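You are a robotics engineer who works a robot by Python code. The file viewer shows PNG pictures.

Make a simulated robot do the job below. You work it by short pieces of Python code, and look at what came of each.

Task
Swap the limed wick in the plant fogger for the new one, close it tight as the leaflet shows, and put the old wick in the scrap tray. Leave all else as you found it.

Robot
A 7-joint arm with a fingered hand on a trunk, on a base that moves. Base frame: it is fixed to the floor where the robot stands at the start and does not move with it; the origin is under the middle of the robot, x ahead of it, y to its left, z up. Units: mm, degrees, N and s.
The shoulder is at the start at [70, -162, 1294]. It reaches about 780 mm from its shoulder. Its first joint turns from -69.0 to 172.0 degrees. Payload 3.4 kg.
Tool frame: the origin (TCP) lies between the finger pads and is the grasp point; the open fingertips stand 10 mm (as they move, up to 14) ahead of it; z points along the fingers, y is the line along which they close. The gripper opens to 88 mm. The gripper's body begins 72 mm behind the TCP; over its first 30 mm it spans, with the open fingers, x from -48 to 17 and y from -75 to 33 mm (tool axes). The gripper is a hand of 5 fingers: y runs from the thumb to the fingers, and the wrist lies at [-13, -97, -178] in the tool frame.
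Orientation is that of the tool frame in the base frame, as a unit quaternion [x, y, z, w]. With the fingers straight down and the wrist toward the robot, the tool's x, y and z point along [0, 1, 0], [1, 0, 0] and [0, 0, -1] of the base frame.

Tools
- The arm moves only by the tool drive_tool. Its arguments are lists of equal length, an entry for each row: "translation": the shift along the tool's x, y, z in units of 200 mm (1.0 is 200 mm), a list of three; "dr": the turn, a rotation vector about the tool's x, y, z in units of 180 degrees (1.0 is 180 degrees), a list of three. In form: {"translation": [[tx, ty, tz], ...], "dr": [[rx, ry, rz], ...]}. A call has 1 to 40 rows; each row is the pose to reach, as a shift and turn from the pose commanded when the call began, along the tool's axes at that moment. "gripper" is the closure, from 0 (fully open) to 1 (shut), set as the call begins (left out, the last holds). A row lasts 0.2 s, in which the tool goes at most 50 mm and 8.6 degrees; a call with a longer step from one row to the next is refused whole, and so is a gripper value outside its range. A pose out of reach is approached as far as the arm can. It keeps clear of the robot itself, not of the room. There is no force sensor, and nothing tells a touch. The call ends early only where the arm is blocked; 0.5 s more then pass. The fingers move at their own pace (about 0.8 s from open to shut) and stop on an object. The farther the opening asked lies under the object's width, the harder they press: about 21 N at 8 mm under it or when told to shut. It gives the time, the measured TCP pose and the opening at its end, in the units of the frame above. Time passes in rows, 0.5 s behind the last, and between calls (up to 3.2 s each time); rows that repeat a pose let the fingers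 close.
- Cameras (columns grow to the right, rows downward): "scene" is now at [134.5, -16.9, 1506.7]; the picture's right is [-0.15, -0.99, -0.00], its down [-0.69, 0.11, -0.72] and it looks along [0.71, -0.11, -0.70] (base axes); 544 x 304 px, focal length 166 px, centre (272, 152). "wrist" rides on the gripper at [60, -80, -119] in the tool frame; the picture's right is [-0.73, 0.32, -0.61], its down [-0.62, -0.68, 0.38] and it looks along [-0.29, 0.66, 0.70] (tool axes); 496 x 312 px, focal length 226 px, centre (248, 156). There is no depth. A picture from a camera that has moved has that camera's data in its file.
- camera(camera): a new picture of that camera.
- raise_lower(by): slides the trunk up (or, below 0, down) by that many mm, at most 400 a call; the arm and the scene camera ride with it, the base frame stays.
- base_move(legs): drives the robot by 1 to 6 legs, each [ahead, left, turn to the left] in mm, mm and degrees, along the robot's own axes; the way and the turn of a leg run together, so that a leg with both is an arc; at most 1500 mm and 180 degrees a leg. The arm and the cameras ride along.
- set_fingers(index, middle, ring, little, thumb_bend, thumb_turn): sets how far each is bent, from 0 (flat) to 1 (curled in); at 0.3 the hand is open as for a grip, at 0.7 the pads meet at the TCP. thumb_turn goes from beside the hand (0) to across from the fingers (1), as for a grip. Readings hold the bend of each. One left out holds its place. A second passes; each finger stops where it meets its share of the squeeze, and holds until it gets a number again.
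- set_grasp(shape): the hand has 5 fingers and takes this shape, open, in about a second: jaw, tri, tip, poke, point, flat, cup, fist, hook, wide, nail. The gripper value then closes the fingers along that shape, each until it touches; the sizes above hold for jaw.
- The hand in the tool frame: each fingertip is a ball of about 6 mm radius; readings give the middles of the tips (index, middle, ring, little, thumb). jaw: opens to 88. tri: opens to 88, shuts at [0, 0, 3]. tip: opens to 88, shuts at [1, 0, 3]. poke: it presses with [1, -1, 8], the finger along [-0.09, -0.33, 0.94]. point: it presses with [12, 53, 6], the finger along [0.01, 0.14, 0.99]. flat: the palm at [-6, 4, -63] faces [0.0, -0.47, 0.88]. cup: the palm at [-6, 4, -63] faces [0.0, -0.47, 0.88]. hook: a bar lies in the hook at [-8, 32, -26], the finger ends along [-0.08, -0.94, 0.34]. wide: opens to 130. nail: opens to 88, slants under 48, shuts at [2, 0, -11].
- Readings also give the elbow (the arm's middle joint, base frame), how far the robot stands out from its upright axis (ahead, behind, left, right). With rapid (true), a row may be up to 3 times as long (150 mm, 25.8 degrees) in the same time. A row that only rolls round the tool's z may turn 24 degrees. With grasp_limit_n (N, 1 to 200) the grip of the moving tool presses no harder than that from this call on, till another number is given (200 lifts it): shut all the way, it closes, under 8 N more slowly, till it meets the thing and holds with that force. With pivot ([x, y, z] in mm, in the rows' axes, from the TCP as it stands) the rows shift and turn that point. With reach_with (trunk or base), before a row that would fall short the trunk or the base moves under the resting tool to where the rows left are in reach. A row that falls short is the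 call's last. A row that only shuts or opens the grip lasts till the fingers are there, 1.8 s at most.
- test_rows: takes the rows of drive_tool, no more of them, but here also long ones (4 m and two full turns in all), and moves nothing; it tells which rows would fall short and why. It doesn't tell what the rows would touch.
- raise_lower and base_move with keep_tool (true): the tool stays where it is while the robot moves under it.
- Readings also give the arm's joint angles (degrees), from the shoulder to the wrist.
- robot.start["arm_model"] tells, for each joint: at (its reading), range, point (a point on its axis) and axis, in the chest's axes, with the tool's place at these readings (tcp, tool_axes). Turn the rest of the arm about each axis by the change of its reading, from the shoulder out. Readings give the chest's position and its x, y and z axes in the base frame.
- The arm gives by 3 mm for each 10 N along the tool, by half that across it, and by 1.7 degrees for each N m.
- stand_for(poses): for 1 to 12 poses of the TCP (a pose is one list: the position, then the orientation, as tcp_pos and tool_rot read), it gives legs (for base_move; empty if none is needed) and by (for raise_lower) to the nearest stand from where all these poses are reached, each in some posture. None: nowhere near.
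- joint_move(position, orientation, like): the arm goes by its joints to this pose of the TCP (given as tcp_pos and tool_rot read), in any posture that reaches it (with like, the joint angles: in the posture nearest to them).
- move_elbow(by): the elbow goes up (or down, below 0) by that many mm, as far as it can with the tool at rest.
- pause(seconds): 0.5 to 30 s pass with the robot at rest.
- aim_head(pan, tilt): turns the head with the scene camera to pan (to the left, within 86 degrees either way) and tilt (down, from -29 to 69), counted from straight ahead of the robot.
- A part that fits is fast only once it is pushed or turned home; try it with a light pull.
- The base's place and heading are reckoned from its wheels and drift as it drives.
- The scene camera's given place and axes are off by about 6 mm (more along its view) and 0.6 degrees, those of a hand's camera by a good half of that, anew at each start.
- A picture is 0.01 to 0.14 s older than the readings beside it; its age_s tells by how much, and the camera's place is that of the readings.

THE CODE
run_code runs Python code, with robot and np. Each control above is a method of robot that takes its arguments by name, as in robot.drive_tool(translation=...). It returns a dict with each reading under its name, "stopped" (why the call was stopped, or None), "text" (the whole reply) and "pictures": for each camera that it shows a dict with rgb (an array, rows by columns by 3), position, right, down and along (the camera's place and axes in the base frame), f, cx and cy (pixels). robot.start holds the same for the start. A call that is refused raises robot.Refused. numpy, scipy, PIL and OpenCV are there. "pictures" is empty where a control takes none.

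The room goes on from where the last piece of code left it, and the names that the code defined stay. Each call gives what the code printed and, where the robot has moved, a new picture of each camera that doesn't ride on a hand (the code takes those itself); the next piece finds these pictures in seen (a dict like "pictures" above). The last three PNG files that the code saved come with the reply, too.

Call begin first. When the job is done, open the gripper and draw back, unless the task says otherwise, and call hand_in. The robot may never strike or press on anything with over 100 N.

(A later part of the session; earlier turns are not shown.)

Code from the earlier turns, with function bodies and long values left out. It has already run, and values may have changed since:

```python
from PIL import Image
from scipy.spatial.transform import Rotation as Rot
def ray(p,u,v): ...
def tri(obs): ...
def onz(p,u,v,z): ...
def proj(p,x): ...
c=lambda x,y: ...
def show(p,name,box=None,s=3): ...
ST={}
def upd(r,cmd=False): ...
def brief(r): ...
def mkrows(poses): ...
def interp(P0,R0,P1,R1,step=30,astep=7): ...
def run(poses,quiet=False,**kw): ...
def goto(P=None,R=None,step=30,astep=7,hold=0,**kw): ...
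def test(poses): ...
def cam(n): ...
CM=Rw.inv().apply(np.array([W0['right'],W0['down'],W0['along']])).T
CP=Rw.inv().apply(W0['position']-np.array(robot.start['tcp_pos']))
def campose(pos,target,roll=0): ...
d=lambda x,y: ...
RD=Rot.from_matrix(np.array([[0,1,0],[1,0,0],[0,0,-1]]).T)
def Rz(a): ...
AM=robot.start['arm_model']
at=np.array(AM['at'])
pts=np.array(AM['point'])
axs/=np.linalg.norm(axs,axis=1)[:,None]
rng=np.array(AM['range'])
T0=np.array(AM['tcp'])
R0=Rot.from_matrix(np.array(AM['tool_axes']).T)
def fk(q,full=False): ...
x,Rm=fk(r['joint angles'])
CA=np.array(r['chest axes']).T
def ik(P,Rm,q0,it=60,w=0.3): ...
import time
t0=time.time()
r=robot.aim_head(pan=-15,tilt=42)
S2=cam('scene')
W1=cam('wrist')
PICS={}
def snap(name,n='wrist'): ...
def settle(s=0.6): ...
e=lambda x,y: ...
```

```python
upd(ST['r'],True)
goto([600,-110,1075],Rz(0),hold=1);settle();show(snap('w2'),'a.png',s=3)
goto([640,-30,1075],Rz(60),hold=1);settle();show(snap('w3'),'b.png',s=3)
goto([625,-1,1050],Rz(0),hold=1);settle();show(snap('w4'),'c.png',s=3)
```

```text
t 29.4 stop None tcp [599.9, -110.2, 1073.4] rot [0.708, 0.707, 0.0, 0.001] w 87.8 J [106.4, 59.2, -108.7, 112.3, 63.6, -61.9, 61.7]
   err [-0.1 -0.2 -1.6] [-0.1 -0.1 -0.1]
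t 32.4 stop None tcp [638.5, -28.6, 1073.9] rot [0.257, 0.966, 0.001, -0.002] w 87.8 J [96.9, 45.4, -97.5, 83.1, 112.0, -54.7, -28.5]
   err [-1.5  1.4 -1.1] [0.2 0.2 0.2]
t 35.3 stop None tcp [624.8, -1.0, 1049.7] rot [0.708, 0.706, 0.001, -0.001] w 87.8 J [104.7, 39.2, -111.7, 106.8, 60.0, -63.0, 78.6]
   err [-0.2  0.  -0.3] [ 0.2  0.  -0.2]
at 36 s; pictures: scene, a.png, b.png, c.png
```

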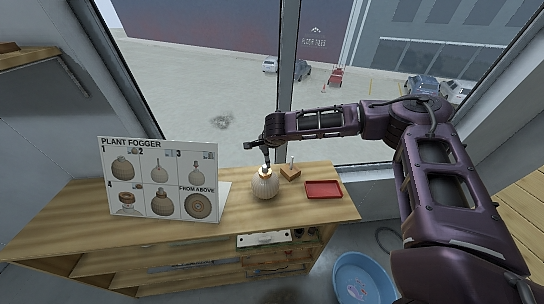

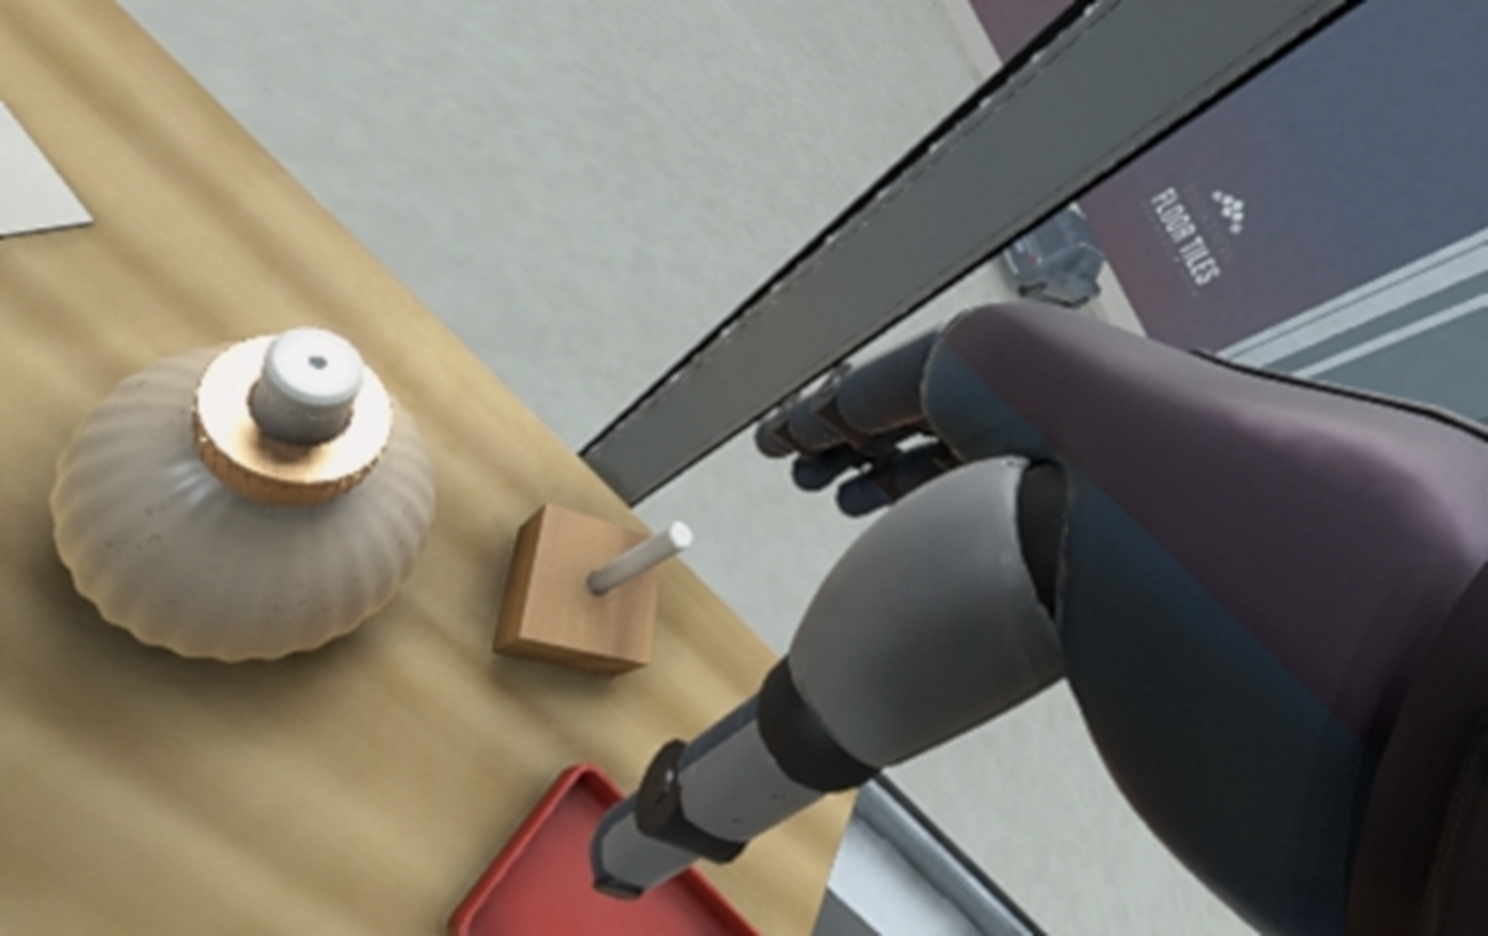

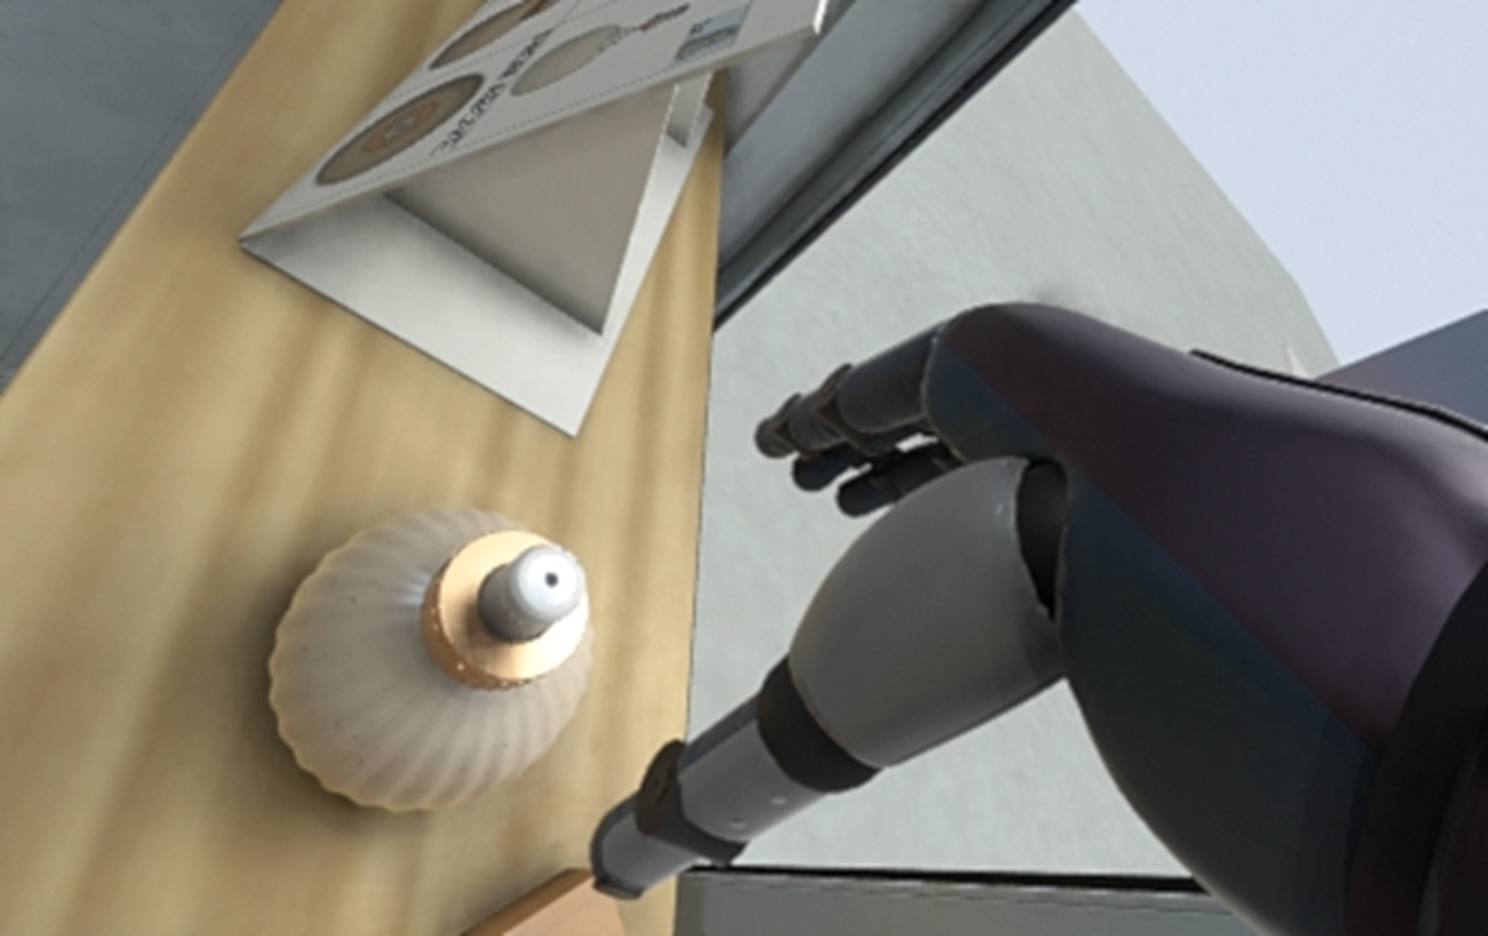

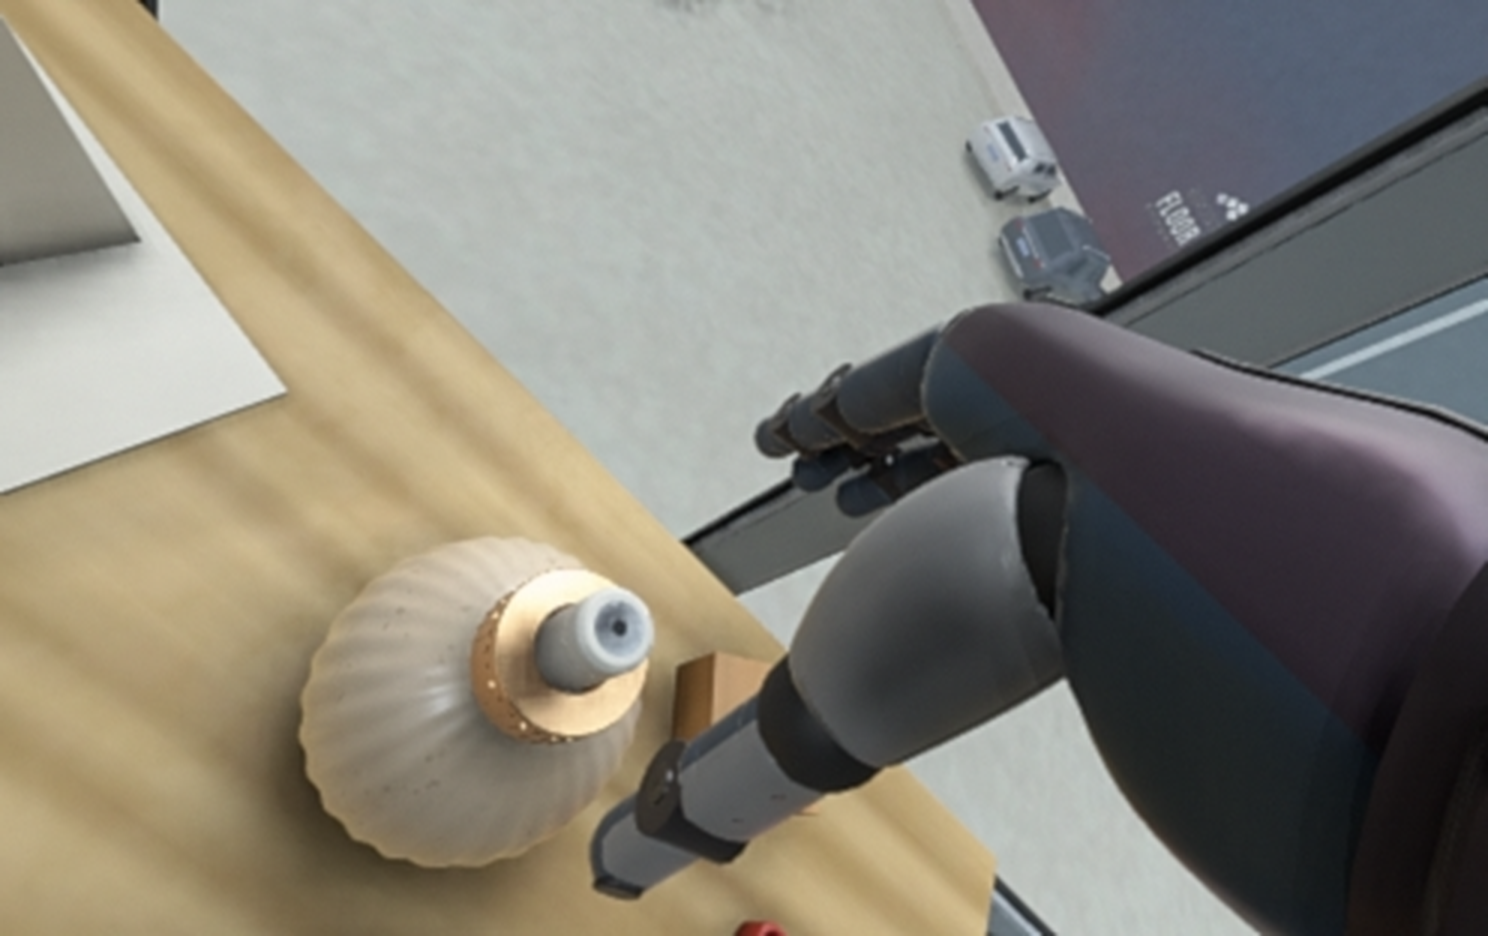

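```python
upd(ST['r'],True)
goto([625,-1,1035],Rz(85),hold=1);settle();show(snap('w5'),'a.png',s=3)
goto([600,-50,1050],Rz(-30),hold=1);settle();show(snap('w6'),'b.png',s=3)
goto([580,-70,1010],Rot.from_euler('y',-25,degrees=True)*Rz(15),hold=1);settle();show(snap('w7'),'c.png',s=3)
for k,p in PICS.items():
    print(k,p['tR'].inv().apply(p['position']-p['tp']),np.degrees((Rot.from_matrix(CM).inv()*p['tR'].inv()*Rot.from_matrix(np.array([p['right'],p['down'],p['along']]).T)).as_rotvec()),p['f'])
```

```text
t 38.9 stop None tcp [624.2, -2.5, 1034.3] rot [0.045, 0.999, 0.002, -0.001] w 87.8 J [87.4, 39.0, -92.9, 74.4, 120.4, -62.7, -58.5]
   err [-0.8 -1.5 -0.7] [ 0.2  0.1 -0.2]
t 43.5 stop None tcp [599.2, -50.2, 1048.9] rot [0.866, 0.5, 0.001, 0.0] w 87.8 J [108.7, 39.0, -118.8, 111.5, 60.2, -77.9, 108.3]
   err [-0.8 -0.2 -1.1] [ 0.1 -0.1  0. ]
t 46.2 stop None tcp [578.4, -69.6, 1009.8] rot [0.595, 0.775, 0.131, 0.171] w 87.8 J [94.3, 61.3, -123.1, 126.8, 1.4, -52.1, 92.5]
   err [-1.6  0.4 -0.2] [-0.   0.1 -0. ]
w1 [  58.9  -79.6 -118.8] [-0.1 -0.1 -0.1] 226.2
w2 [  59.   -80.4 -118.9] [-0.1 -0.1 -0. ] 226.2
w3 [  58.6  -82.  -119.1] [ 0.   0.1 -0. ] 226.2
w4 [  58.6  -80.6 -119.7] [0. 0. 0.] 226.2
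w5 [  59.3  -77.4 -119.4] [-0.2  0.  -0.1] 226.2
w6 [  58.9  -79.8 -119.6] [-0.1 -0.1 -0.1] 226.2
w7 [  59.6  -79.8 -118. ] [-0.1 -0.1 -0.1] 226.2
at 47 s; pictures: scene, a.png, b.png, c.png
```

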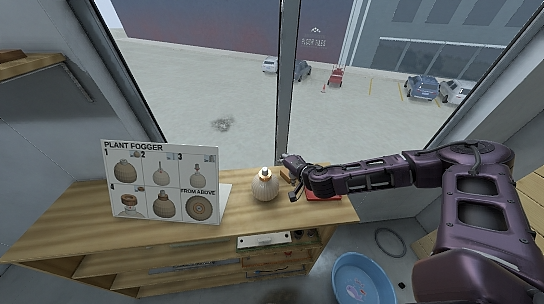

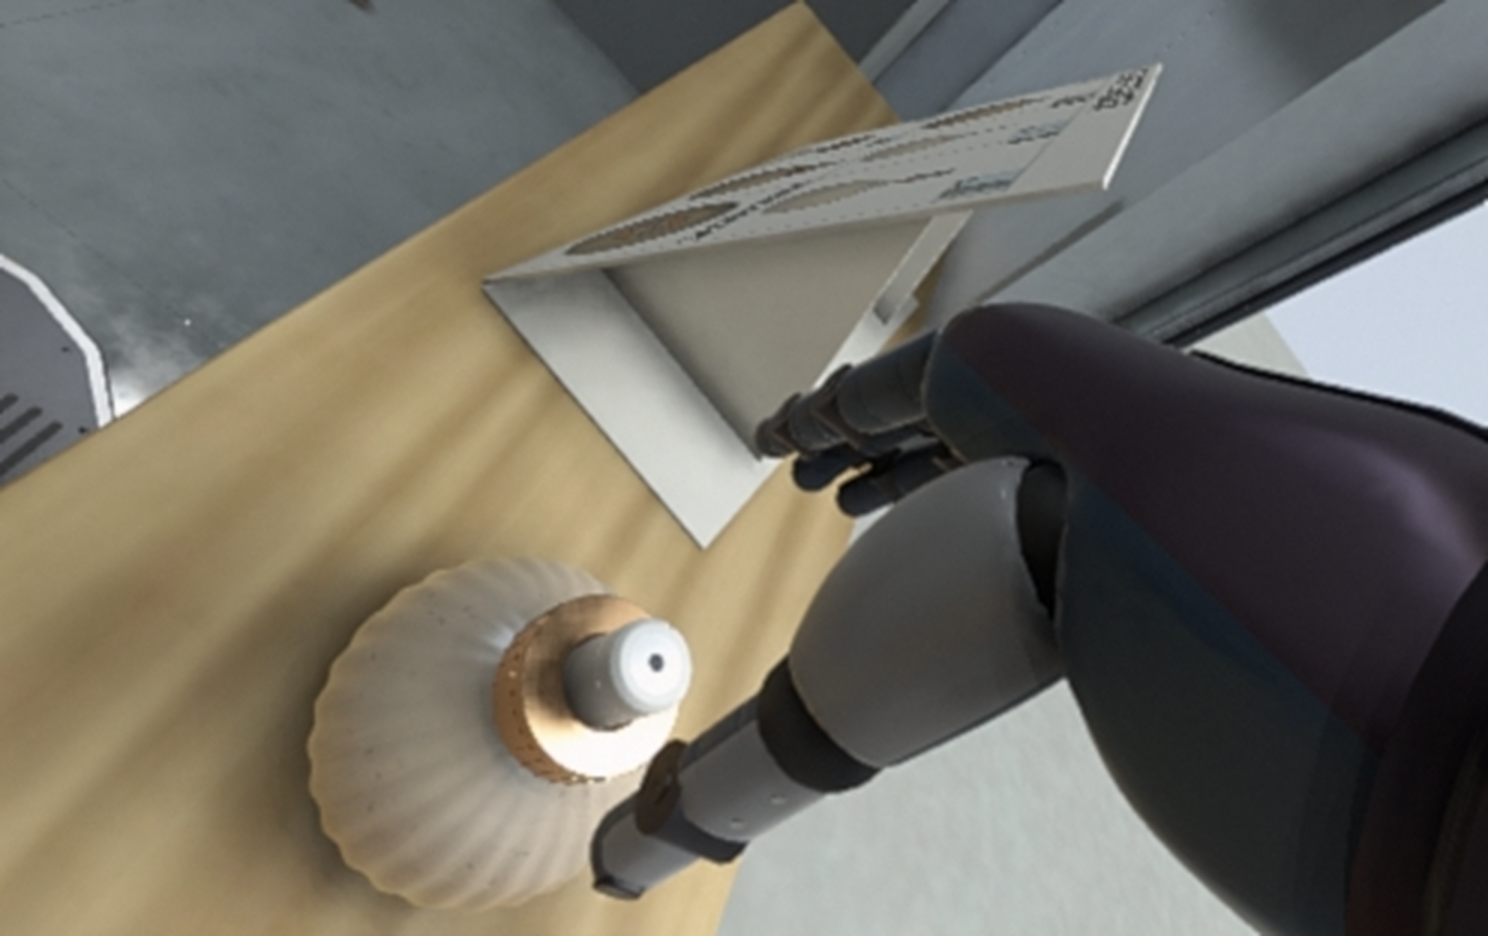

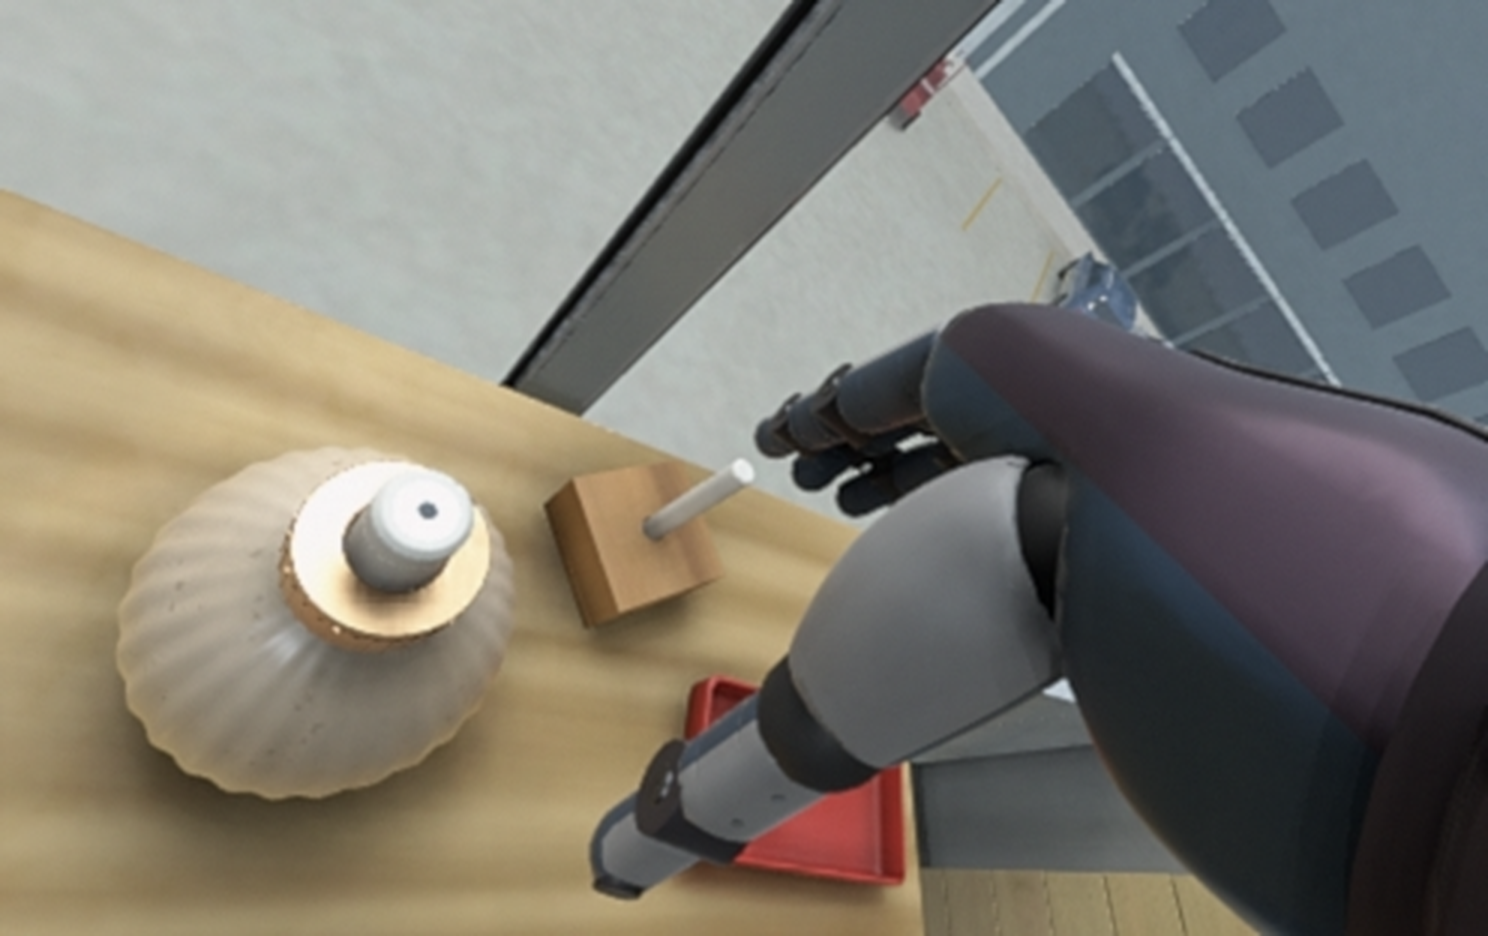

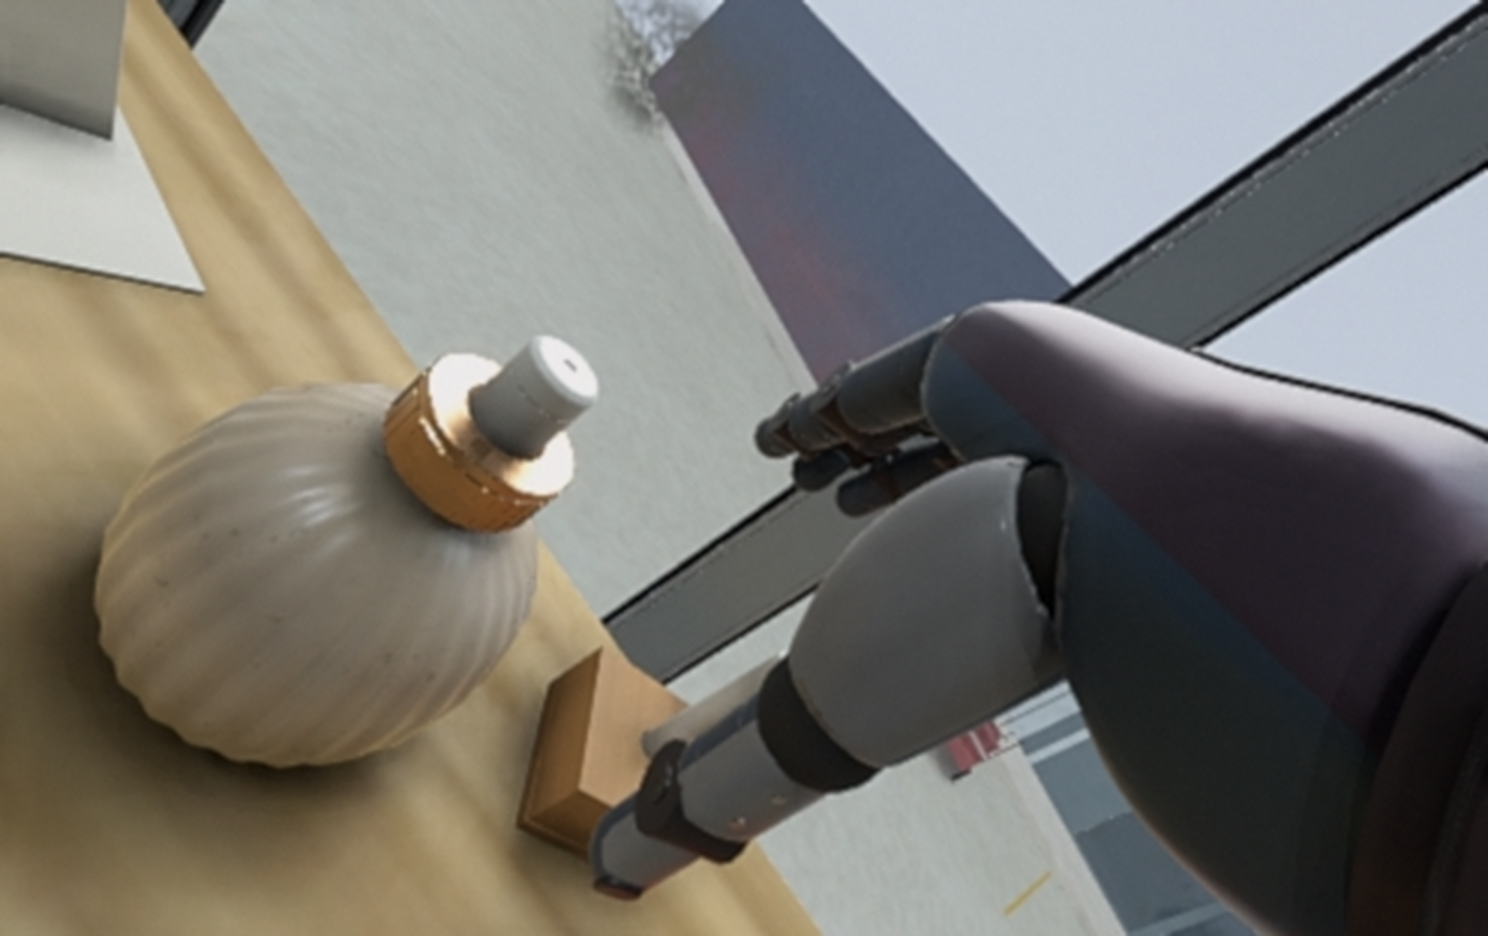

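```python
from scipy.optimize import least_squares
OBS={'noz':{'w1':(270,91),'w2':(317,361),'w3':(551,579),'w4':(619,626),'w5':(656,662),'w6':(427,510),'w7':(571,366)},
'lb':{'w1':(104,57),'w2':(93,220),'w3':(574,436),'w4':(287,393),'w5':(704,549),'w7':(205,293)},
'wt':{'w1':(571,302),'w2':(680,535),'w6':(742,471)},
'bA':{'w1':(476,309),'w2':(547,504),'w4':(716,653),'w6':(574,478),'w7':(602,649)},
'bB':{'w1':(447,396),'w2':(520,638),'w6':(617,615),'w7':(578,793)},
'li':{'w3':(602,335),'w4':(140,241),'w5':(760,460),'w7':(112,139)},
'lf':{'w3':(240,243),'w5':(484,286)},
'tc':{'w1':(771,562),'w4':(997,864)}}
for k,o in OBS.items(): print(k,tri([(PICS[n],u/3,v/3) for n,(u,v) in o.items()]))
def corr(p,m):
    M=np.array([p['right'],p['down'],p['along']]).T
    q=dict(p);q['position']=p['position']+M@m[:3];M2=M@Rot.from_rotvec(np.radians(m[3:6])).as_matrix()
    q['right'],q['down'],q['along']=M2.T
    return q
keys=list(OBS)
def resid(x):
    m=x[:6];out=[]
    for i,k in enumerate(keys):
        X=x[6+3*i:9+3*i]
        for n,(u,v) in OBS[k].items(): out+=list((proj(corr(PICS[n],m),X)-np.array([u,v])/3)/0.4)
    return np.r_[out,m[:3]/3,m[3:]/0.4]
x0=np.r_[np.zeros(6),np.concatenate([tri([(PICS[n],u/3,v/3) for n,(u,v) in OBS[k].items()])[0] for k in keys])]
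s=least_squares(resid,x0);print(np.round(s.x[:6],2).tolist(),np.sqrt(np.diag(np.linalg.inv(s.jac.T@s.jac)))[:9].round(2).tolist(),np.sqrt(np.mean(s.fun**2))*0.4)
for i,k in enumerate(keys): print(k,s.x[6+3*i:9+3*i])
MW=s.x[:6]
```

```text
noz (array([632.3,  -0.3, 989.7]), array([4.3, 2.1, 3.7, 2.1, 3.3, 1.9, 1.2]))
lb (array([706.9, 143.8, 836.4]), array([4.7, 2.9, 3.3, 1.8, 4. , 1.7]))
wt (array([ 686.2, -133.9,  957.5]), array([0.9, 1.8, 1. ]))
bA (array([706.1, -91.6, 876.2]), array([2.2, 0.4, 3. , 2. , 3.1]))
bB (array([ 639.9, -116.1,  876.2]), array([3.1, 1.3, 1.7, 3.5]))
li (array([726.5, 229.6, 834.3]), array([1.9, 0.7, 1.8, 2.1]))
lf (array([521.8, 207.7, 834.5]), array([1.9, 1.9]))
tc (array([ 720.1, -369.2,  849.3]), array([0.1, 0.1]))
[-4.79, 1.14, 10.87, -0.07, 0.27, 0.16] [0.71, 0.68, 0.72, 0.11, 0.09, 0.07, 0.24, 0.25, 0.82] 0.4803434532362987
noz [633.6  -1.1 985.2]
lb [706.  137.5 838.5]
wt [ 689.1 -135.5  949.6]
bA [708.7 -92.4 871.2]
bB [ 643.1 -116.5  871.8]
li [723.1 218.8 840.1]
lf [526.5 202.2 837. ]
tc [ 724.2 -371.2  839.7]
at 47 s; pictures: none, as the robot has not moved
```

```python
from PIL import ImageDraw
def proj2(p,X,fk_=(1,0)):
    d=np.array(X,float)-p['position'];z=d@p['along'];a=np.array([d@p['right'],d@p['down']])/z
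    return np.array([p['cx'],p['cy']])+p['f']*fk_[0]*a*(1+fk_[1]*(a@a))
def resid2(x):
    m=x[:6];out=[]
    for i,k in enumerate(keys):
        X=x[8+3*i:11+3*i]
        for n,(u,v) in OBS[k].items(): out+=list((proj2(corr(PICS[n],m),X,x[6:8])-np.array([u,v])/3)/0.4)
    return np.r_[out,m[:3]/5,m[3:]/0.5]
s2=least_squares(resid2,np.r_[s.x[:6],1,0,s.x[6:]]);print(np.round(s2.x[:8],3).tolist(),np.sqrt(np.diag(np.linalg.inv(s2.jac.T@s2.jac)))[:11].round(3).tolist(),np.sqrt(np.mean(s2.fun**2))*0.4)
for i,k in enumerate(keys): print(k,s2.x[8+3*i:11+3*i])
p=PICS['w6']
im=Image.fromarray(p['rgb']).resize((496*4,312*4),Image.LANCZOS);dr=ImageDraw.Draw(im)
for m,fk_,col in ((np.zeros(6),(1,0),'red'),(MW,(1,0),'lime'),(s2.x[:6],s2.x[6:8],'yellow')):
    q=corr(p,m)
    for t in p['tips']:
        X=p['tp']+p['tR'].apply(t);u=proj2(q,X,fk_)*4;rr=6*226/np.linalg.norm(X-q['position'])*4
        dr.ellipse([u[0]-rr,u[1]-rr,u[0]+rr,u[1]+rr],outline=col)
im.crop((700,450,1400,1248)).resize((1050,1197),Image.LANCZOS).save('a.png')
```

```text
[-4.056, 1.457, 8.754, 0.007, 0.059, 0.153, 1.01, 0.002] [0.921, 0.722, 1.571, 0.117, 0.132, 0.071, 0.006, 0.003, 0.24, 0.258, 0.881] 0.44234995807766914
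noz [633.5  -1.1 985.1]
lb [705.9 137.4 838.4]
wt [ 689.3 -135.4  949.1]
bA [709.1 -92.2 870.8]
bB [ 643.5 -116.4  871.6]
li [722.6 218.4 840.3]
lf [526.5 202.7 836.2]
tc [ 726.7 -371.2  836.6]
at 47 s; pictures: a.png
```

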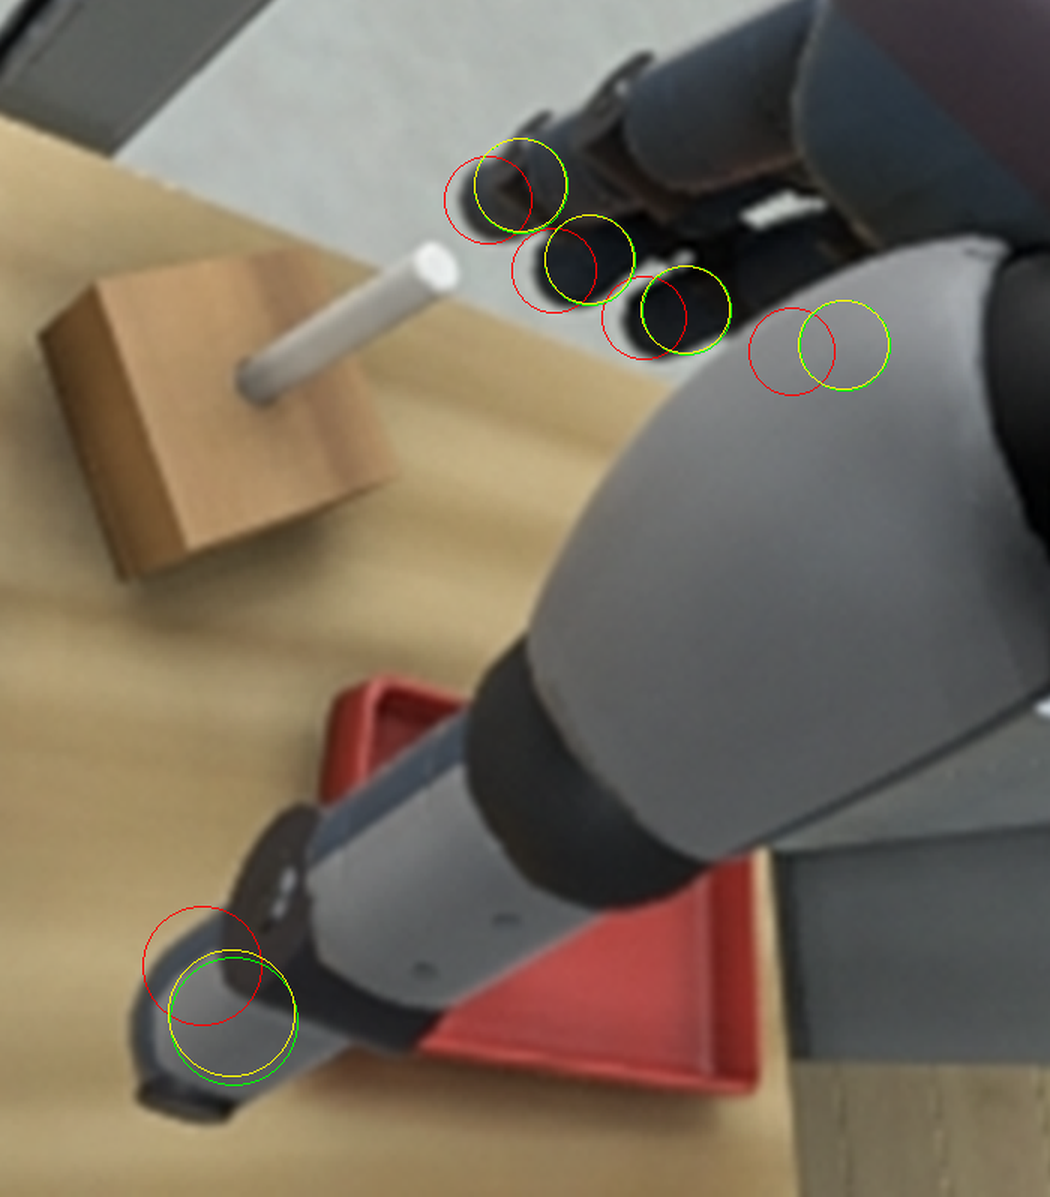

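```python
def C(n): return corr(PICS[n],MW)
def circ(cx,cy,z,r,n=72):
    a=np.linspace(0,2*np.pi,n+1);return np.c_[cx+r*np.cos(a),cy+r*np.sin(a),np.full(n+1,z)]
def overlay(p,curves,center,half=45,s=8,cols=('lime','cyan','magenta','yellow','red','blue')):
    u=proj(p,center);x0,y0=int(u[0]-half),int(u[1]-half)
    im=Image.fromarray(p['rgb']).crop((x0,y0,x0+2*half,y0+2*half)).resize((2*half*s,2*half*s),Image.BICUBIC);dr=ImageDraw.Draw(im)
    for i,cv in enumerate(curves):
        pp=[(proj(p,X)-[x0,y0])*s for X in cv]
        for q in pp: dr.ellipse([q[0]-1,q[1]-1,q[0]+1,q[1]+1],fill=cols[i%len(cols)])
    im.info['o']=(x0,y0,s)
    return im
def sheet(ims,name,cols=2):
    w=max(i.width for i in ims);h=max(i.height for i in ims);rows=(len(ims)+cols-1)//cols
    S=Image.new('RGB',(w*cols,h*rows))
    for k,i in enumerate(ims): S.paste(i,((k%cols)*w,(k//cols)*h))
    S.save(name)
FX,FY=633.6,-1.1
cv=[circ(FX,FY,958,25),circ(FX,FY,938,25),circ(FX,FY,983,12),circ(FX,FY,958,12)]
sheet([overlay(C(n),cv,[FX,FY,960]) for n in ('w2','w5','w6','w7')],'a.png')
```

```text
at 47 s; pictures: a.png
```

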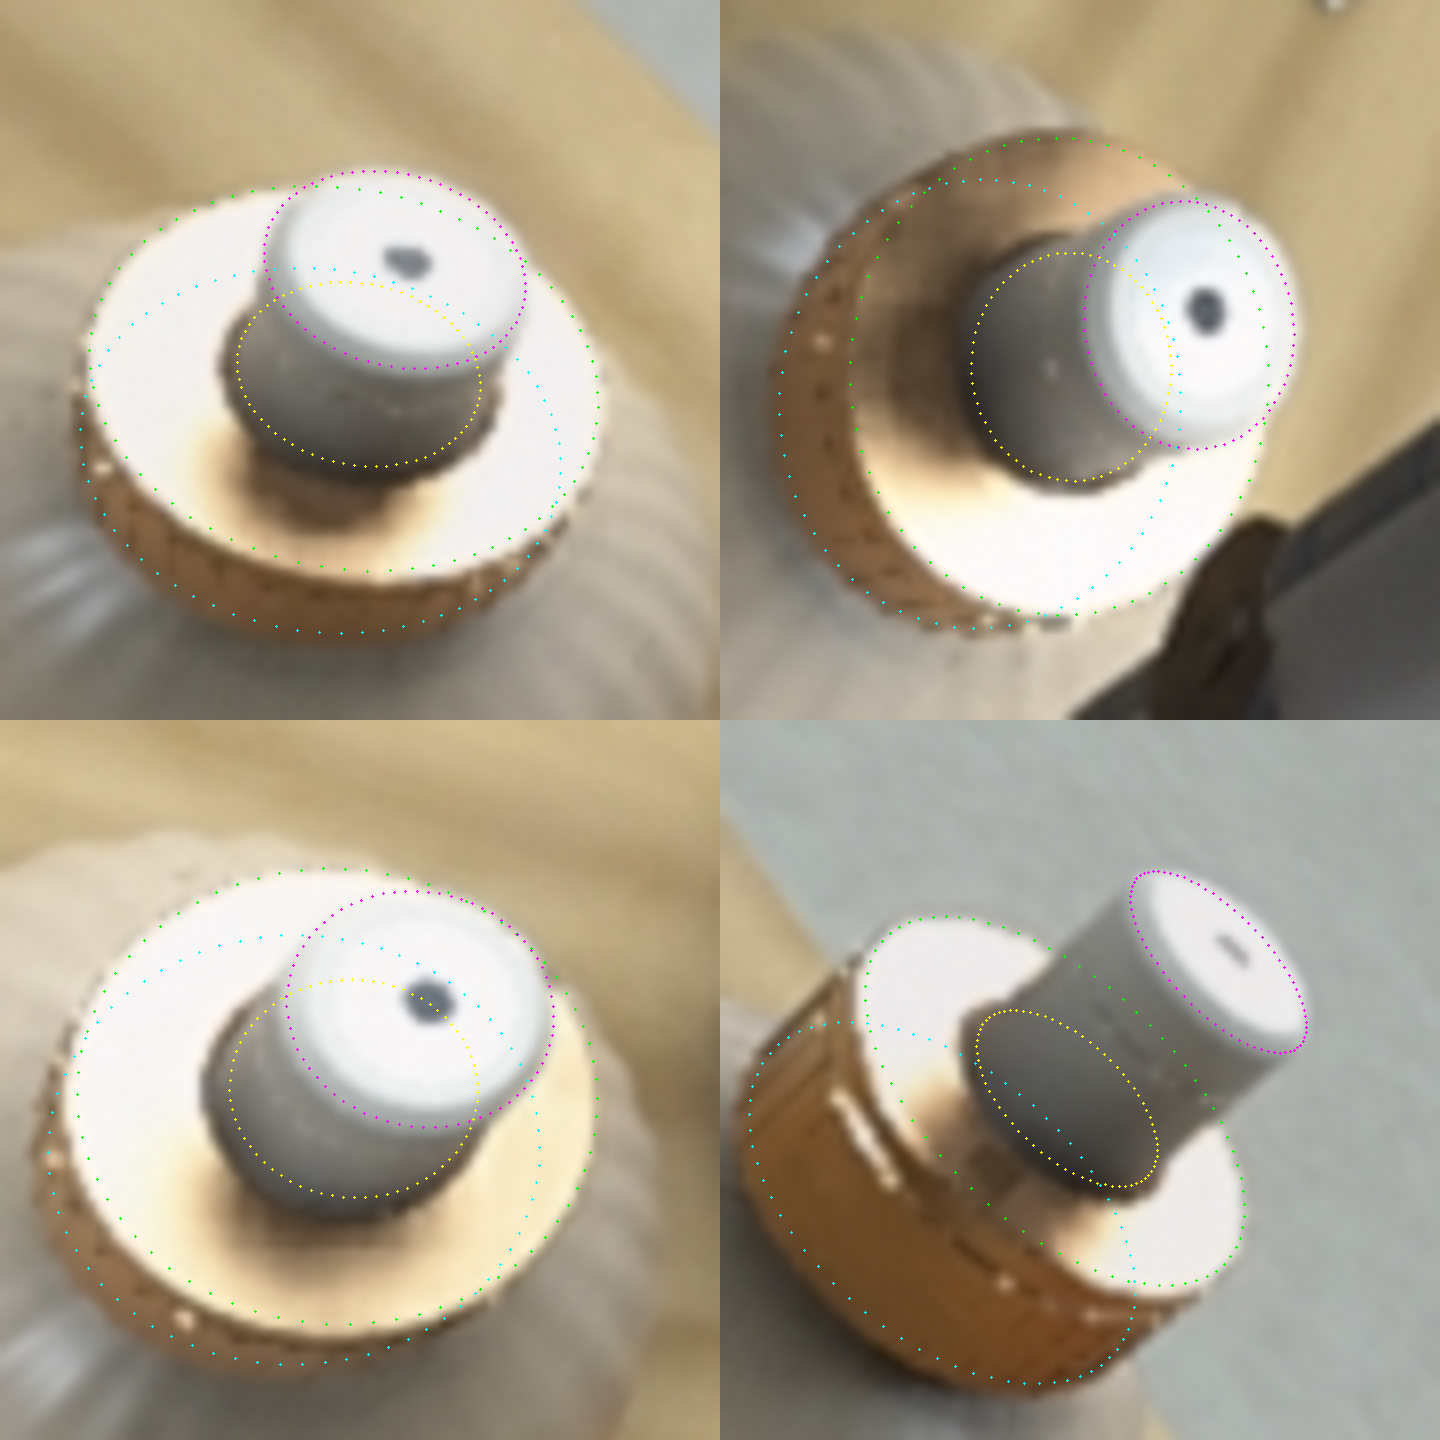

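```python
upd(ST['r'],True)
goto([580,-70,1060],Rz(0),hold=1)
def grip(g,n=2,**kw):
    r=run([(ST['cp'],ST['cR'])]*n,quiet=True,gripper=g,**kw);print('g',g,'w',r['width'],'tips',r['fingertips'],'bend',r['bend'],r['stopped']);return r
r=upd(robot.set_grasp(shape='tri'));print(r['fingertips'],r['bend'],r['width'])
for g in (0.25,0.41,0.6,0.72,0.88,1.0):
    grip(g)
    if g in (0.41,0.88): snap('tri%s'%g)
show(PICS['tri0.41'],'a.png',s=2);show(PICS['tri0.88'],'b.png',s=2)
grip(0)
```

```text
t 48.2 stop None tcp [581.2, -71.9, 1060.0] rot [0.706, 0.708, 0.001, 0.001] w 87.8 J [114.6, 52.4, -123.7, 118.4, 58.4, -57.3, 77.8]
   err [ 1.2 -1.9  0. ] [-0.  -0.2  0.2]
[[7.2, 49.0, 2.1], [-6.6, 50.2, 3.5], [-21.4, -5.5, -41.2], [-30.9, -7.7, -47.4], [-0.1, -50.0, 1.4]] [0.31, 0.3, 0.91, 0.92, 0.3, 0.97] 86.7
g 0.25 w 64.4 tips [[6.8, 39.0, 3.0], [-6.9, 37.4, 2.5], [-21.5, -5.1, -47.2], [-30.9, -7.2, -51.4], [-0.1, -39.4, 2.2]] bend [0.4, 0.4, 0.95, 0.96, 0.41, 0.99] None
g 0.41 w 50.7 tips [[7.4, 31.8, 3.9], [-6.9, 30.9, 2.3], [-20.7, -6.4, -46.5], [-30.9, -7.2, -51.4], [-0.1, -32.4, 2.4]] bend [0.47, 0.47, 0.95, 0.96, 0.47, 1.0] None
g 0.6 w 35.6 tips [[7.4, 23.4, 2.8], [-7.1, 23.5, 3.8], [-20.7, -6.4, -46.5], [-30.9, -7.2, -51.4], [-0.2, -24.2, 1.5]] bend [0.54, 0.54, 0.95, 0.96, 0.53, 1.0] None
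g 0.72 w 22.8 tips [[7.1, 17.8, 2.8], [-8.1, 17.9, 3.0], [-21.7, -6.0, -47.6], [-30.0, -7.2, -52.2], [0.0, -15.8, 1.7]] bend [0.59, 0.6, 0.95, 0.96, 0.6, 1.0] None
g 0.88 w 7.0 tips [[7.4, 11.1, 3.6], [-8.4, 11.4, 3.1], [-21.7, -6.0, -47.6], [-31.7, -6.9, -53.5], [-0.6, -11.4, 3.1]] bend [0.65, 0.66, 0.96, 0.97, 0.67, 1.0] None
g 1.0 w 0.0 tips [[6.6, 0.5, 3.0], [-8.9, 3.8, 1.2], [-21.3, -6.1, -49.6], [-29.8, -5.7, -54.7], [-0.7, 4.3, 0.6]] bend [0.72, 0.72, 0.97, 0.99, 0.7, 1.0] None
g 0 w 81.2 tips [[7.0, 47.5, 3.4], [-7.3, 50.2, 4.0], [-20.4, -5.5, -45.9], [-31.5, -7.7, -51.0], [-0.2, -50.4, 1.0]] bend [0.31, 0.3, 0.95, 0.97, 0.35, 0.98] None
at 62 s; pictures: scene, a.png, b.png
```

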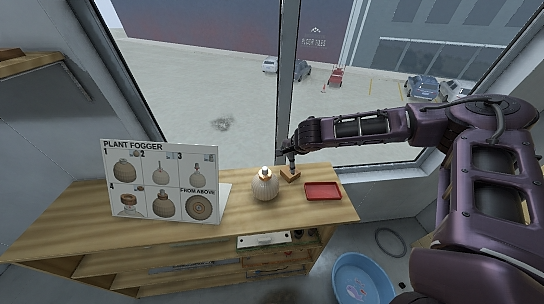

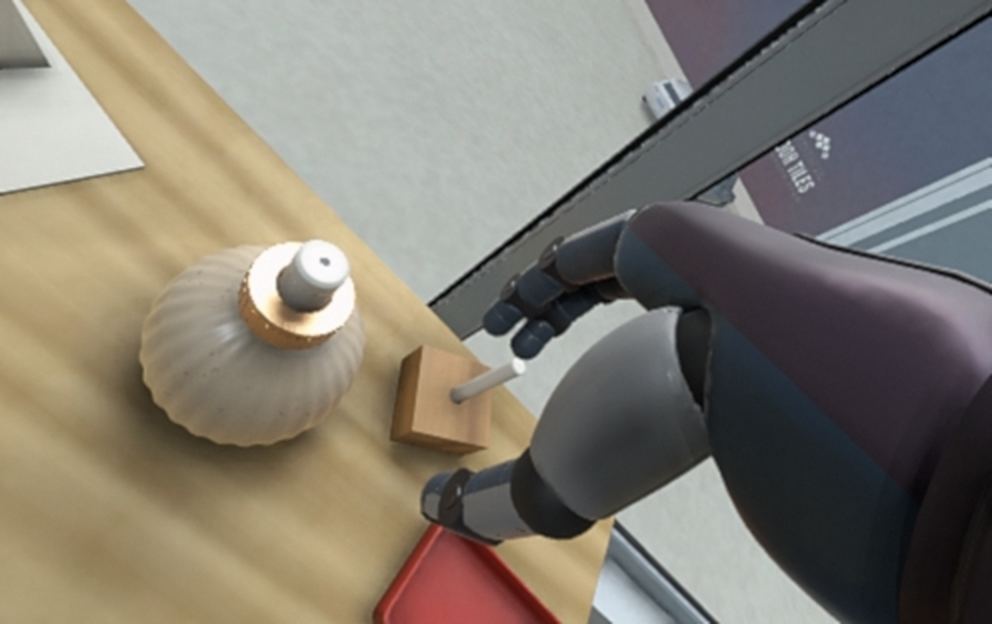

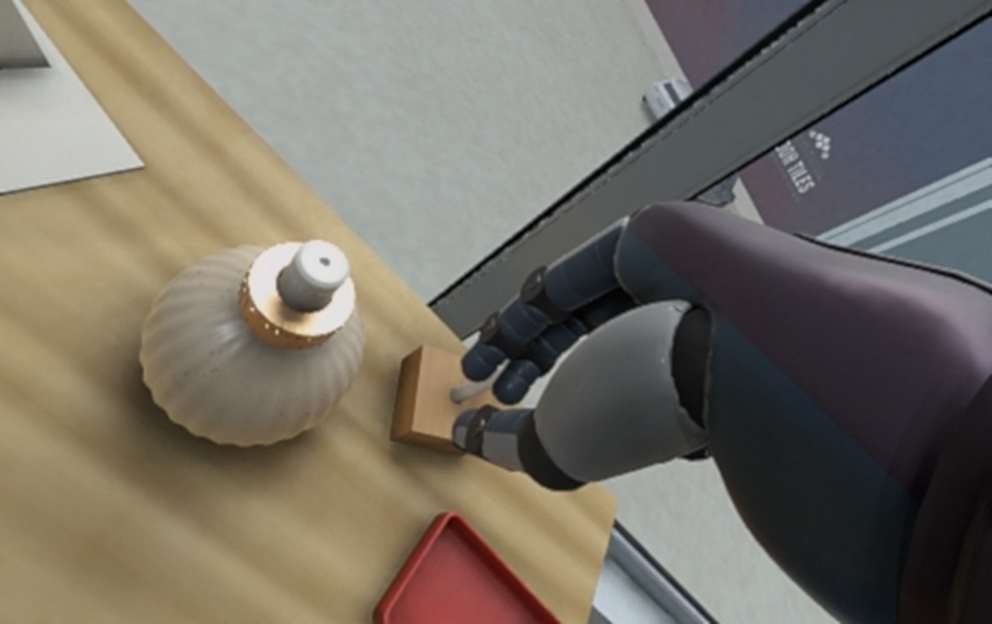

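```python
def Mcam(p): return Rot.from_matrix(np.array([p['right'],p['down'],p['along']]).T)
def recal():
    global CP,CMr
    ps=[p for p in PICS.values() if p['f']>200]
    CP=np.mean([p['tR'].inv().apply(p['position']-p['tp']) for p in ps],0)
    CMr=Rot.concatenate([p['tR'].inv()*Mcam(p) for p in ps]).mean()
recal();print(CP)
def toolpose(p):
    R=Mcam(p)*CMr.inv();return p['position']-R.apply(CP),R
def where(name='tmp',sync=False,pr=True):
    p=snap(name);P,R=toolpose(p)
    if pr: print('cam-tcp',P,'minus cmd',P-ST['cp'],np.round(np.degrees((R*ST['cR'].inv()).as_rotvec()),2).tolist(),'reading',ST['p'])
    if sync: ST['cp'],ST['cR']=P,R
    return P,R
where('x0',True)
goto([FX,FY,1030],Rz(-25),hold=2);settle();where('x1')
t=test([([FX,FY,949],Rz(a)) for a in (-25,0,25,50,75,95)])
```

```text
[  59.3  -80.  -119.1]
cam-tcp [ 581.1  -71.3 1060.1] minus cmd [ 1.1 -1.3  0.1] [0.07, -0.24, 0.08] reading [ 581.3  -72.2 1060. ]
t 66.0 stop None tcp [635.0, -0.3, 1029.6] rot [0.843, 0.538, -0.003, -0.001] w 81.2 J [105.0, 28.6, -119.1, 100.3, 61.0, -72.3, 105.3]
   err [ 1.4  0.8 -0.4] [-0.1  0.4  0.1]
cam-tcp [ 635.4   -0.1 1029.5] minus cmd [ 1.8  1.  -0.5] [0.12, 0.27, 0.12] reading [ 634.7   -0.7 1029.7]
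every row is in reach
fingertips at the last pose, as now bent (base frame): [[622.0, 47.0, 945.0], [636.0, 50.0, 944.0], [655.0, -5.0, 994.0], [665.0, -5.0, 1000.0], [637.0, -50.0, 948.0]]
at 67 s; pictures: scene
```

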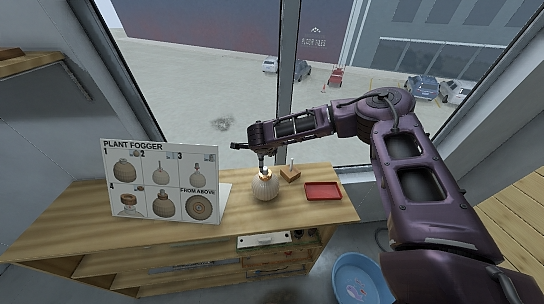

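```python
def servo(P,R,n=3,tol=0.5,step=15,pr=True,**kw):
    P=np.array(P,float)
    for i in range(n):
        r=goto(P,R,step=step,hold=1,quiet=True,**kw)
        if r['stopped']: return r
        a,b=where(pr=False)
        e=a-P;er=np.degrees((b*R.inv()).as_rotvec())
        if np.linalg.norm(e)<tol and np.linalg.norm(er)<0.3: break
        if i<n-1: ST['cp'],ST['cR']=a,b
    if pr: print('servo',i,'at',a,'err',e,np.round(er,2).tolist())
    return r
servo([FX,FY,990],Rz(-25))
servo([FX,FY,950],Rz(-25))
show(snap('g0'),'a.png',s=3)
```

```text
servo 2 at [632.3  -1.5 989.6] err [-1.3 -0.4 -0.4] [0.03, -0.08, -0.37]
servo 2 at [633.5  -1.5 950.2] err [-0.1 -0.4  0.2] [-0.09, -0.16, 0.15]
at 75 s; pictures: scene, a.png
```

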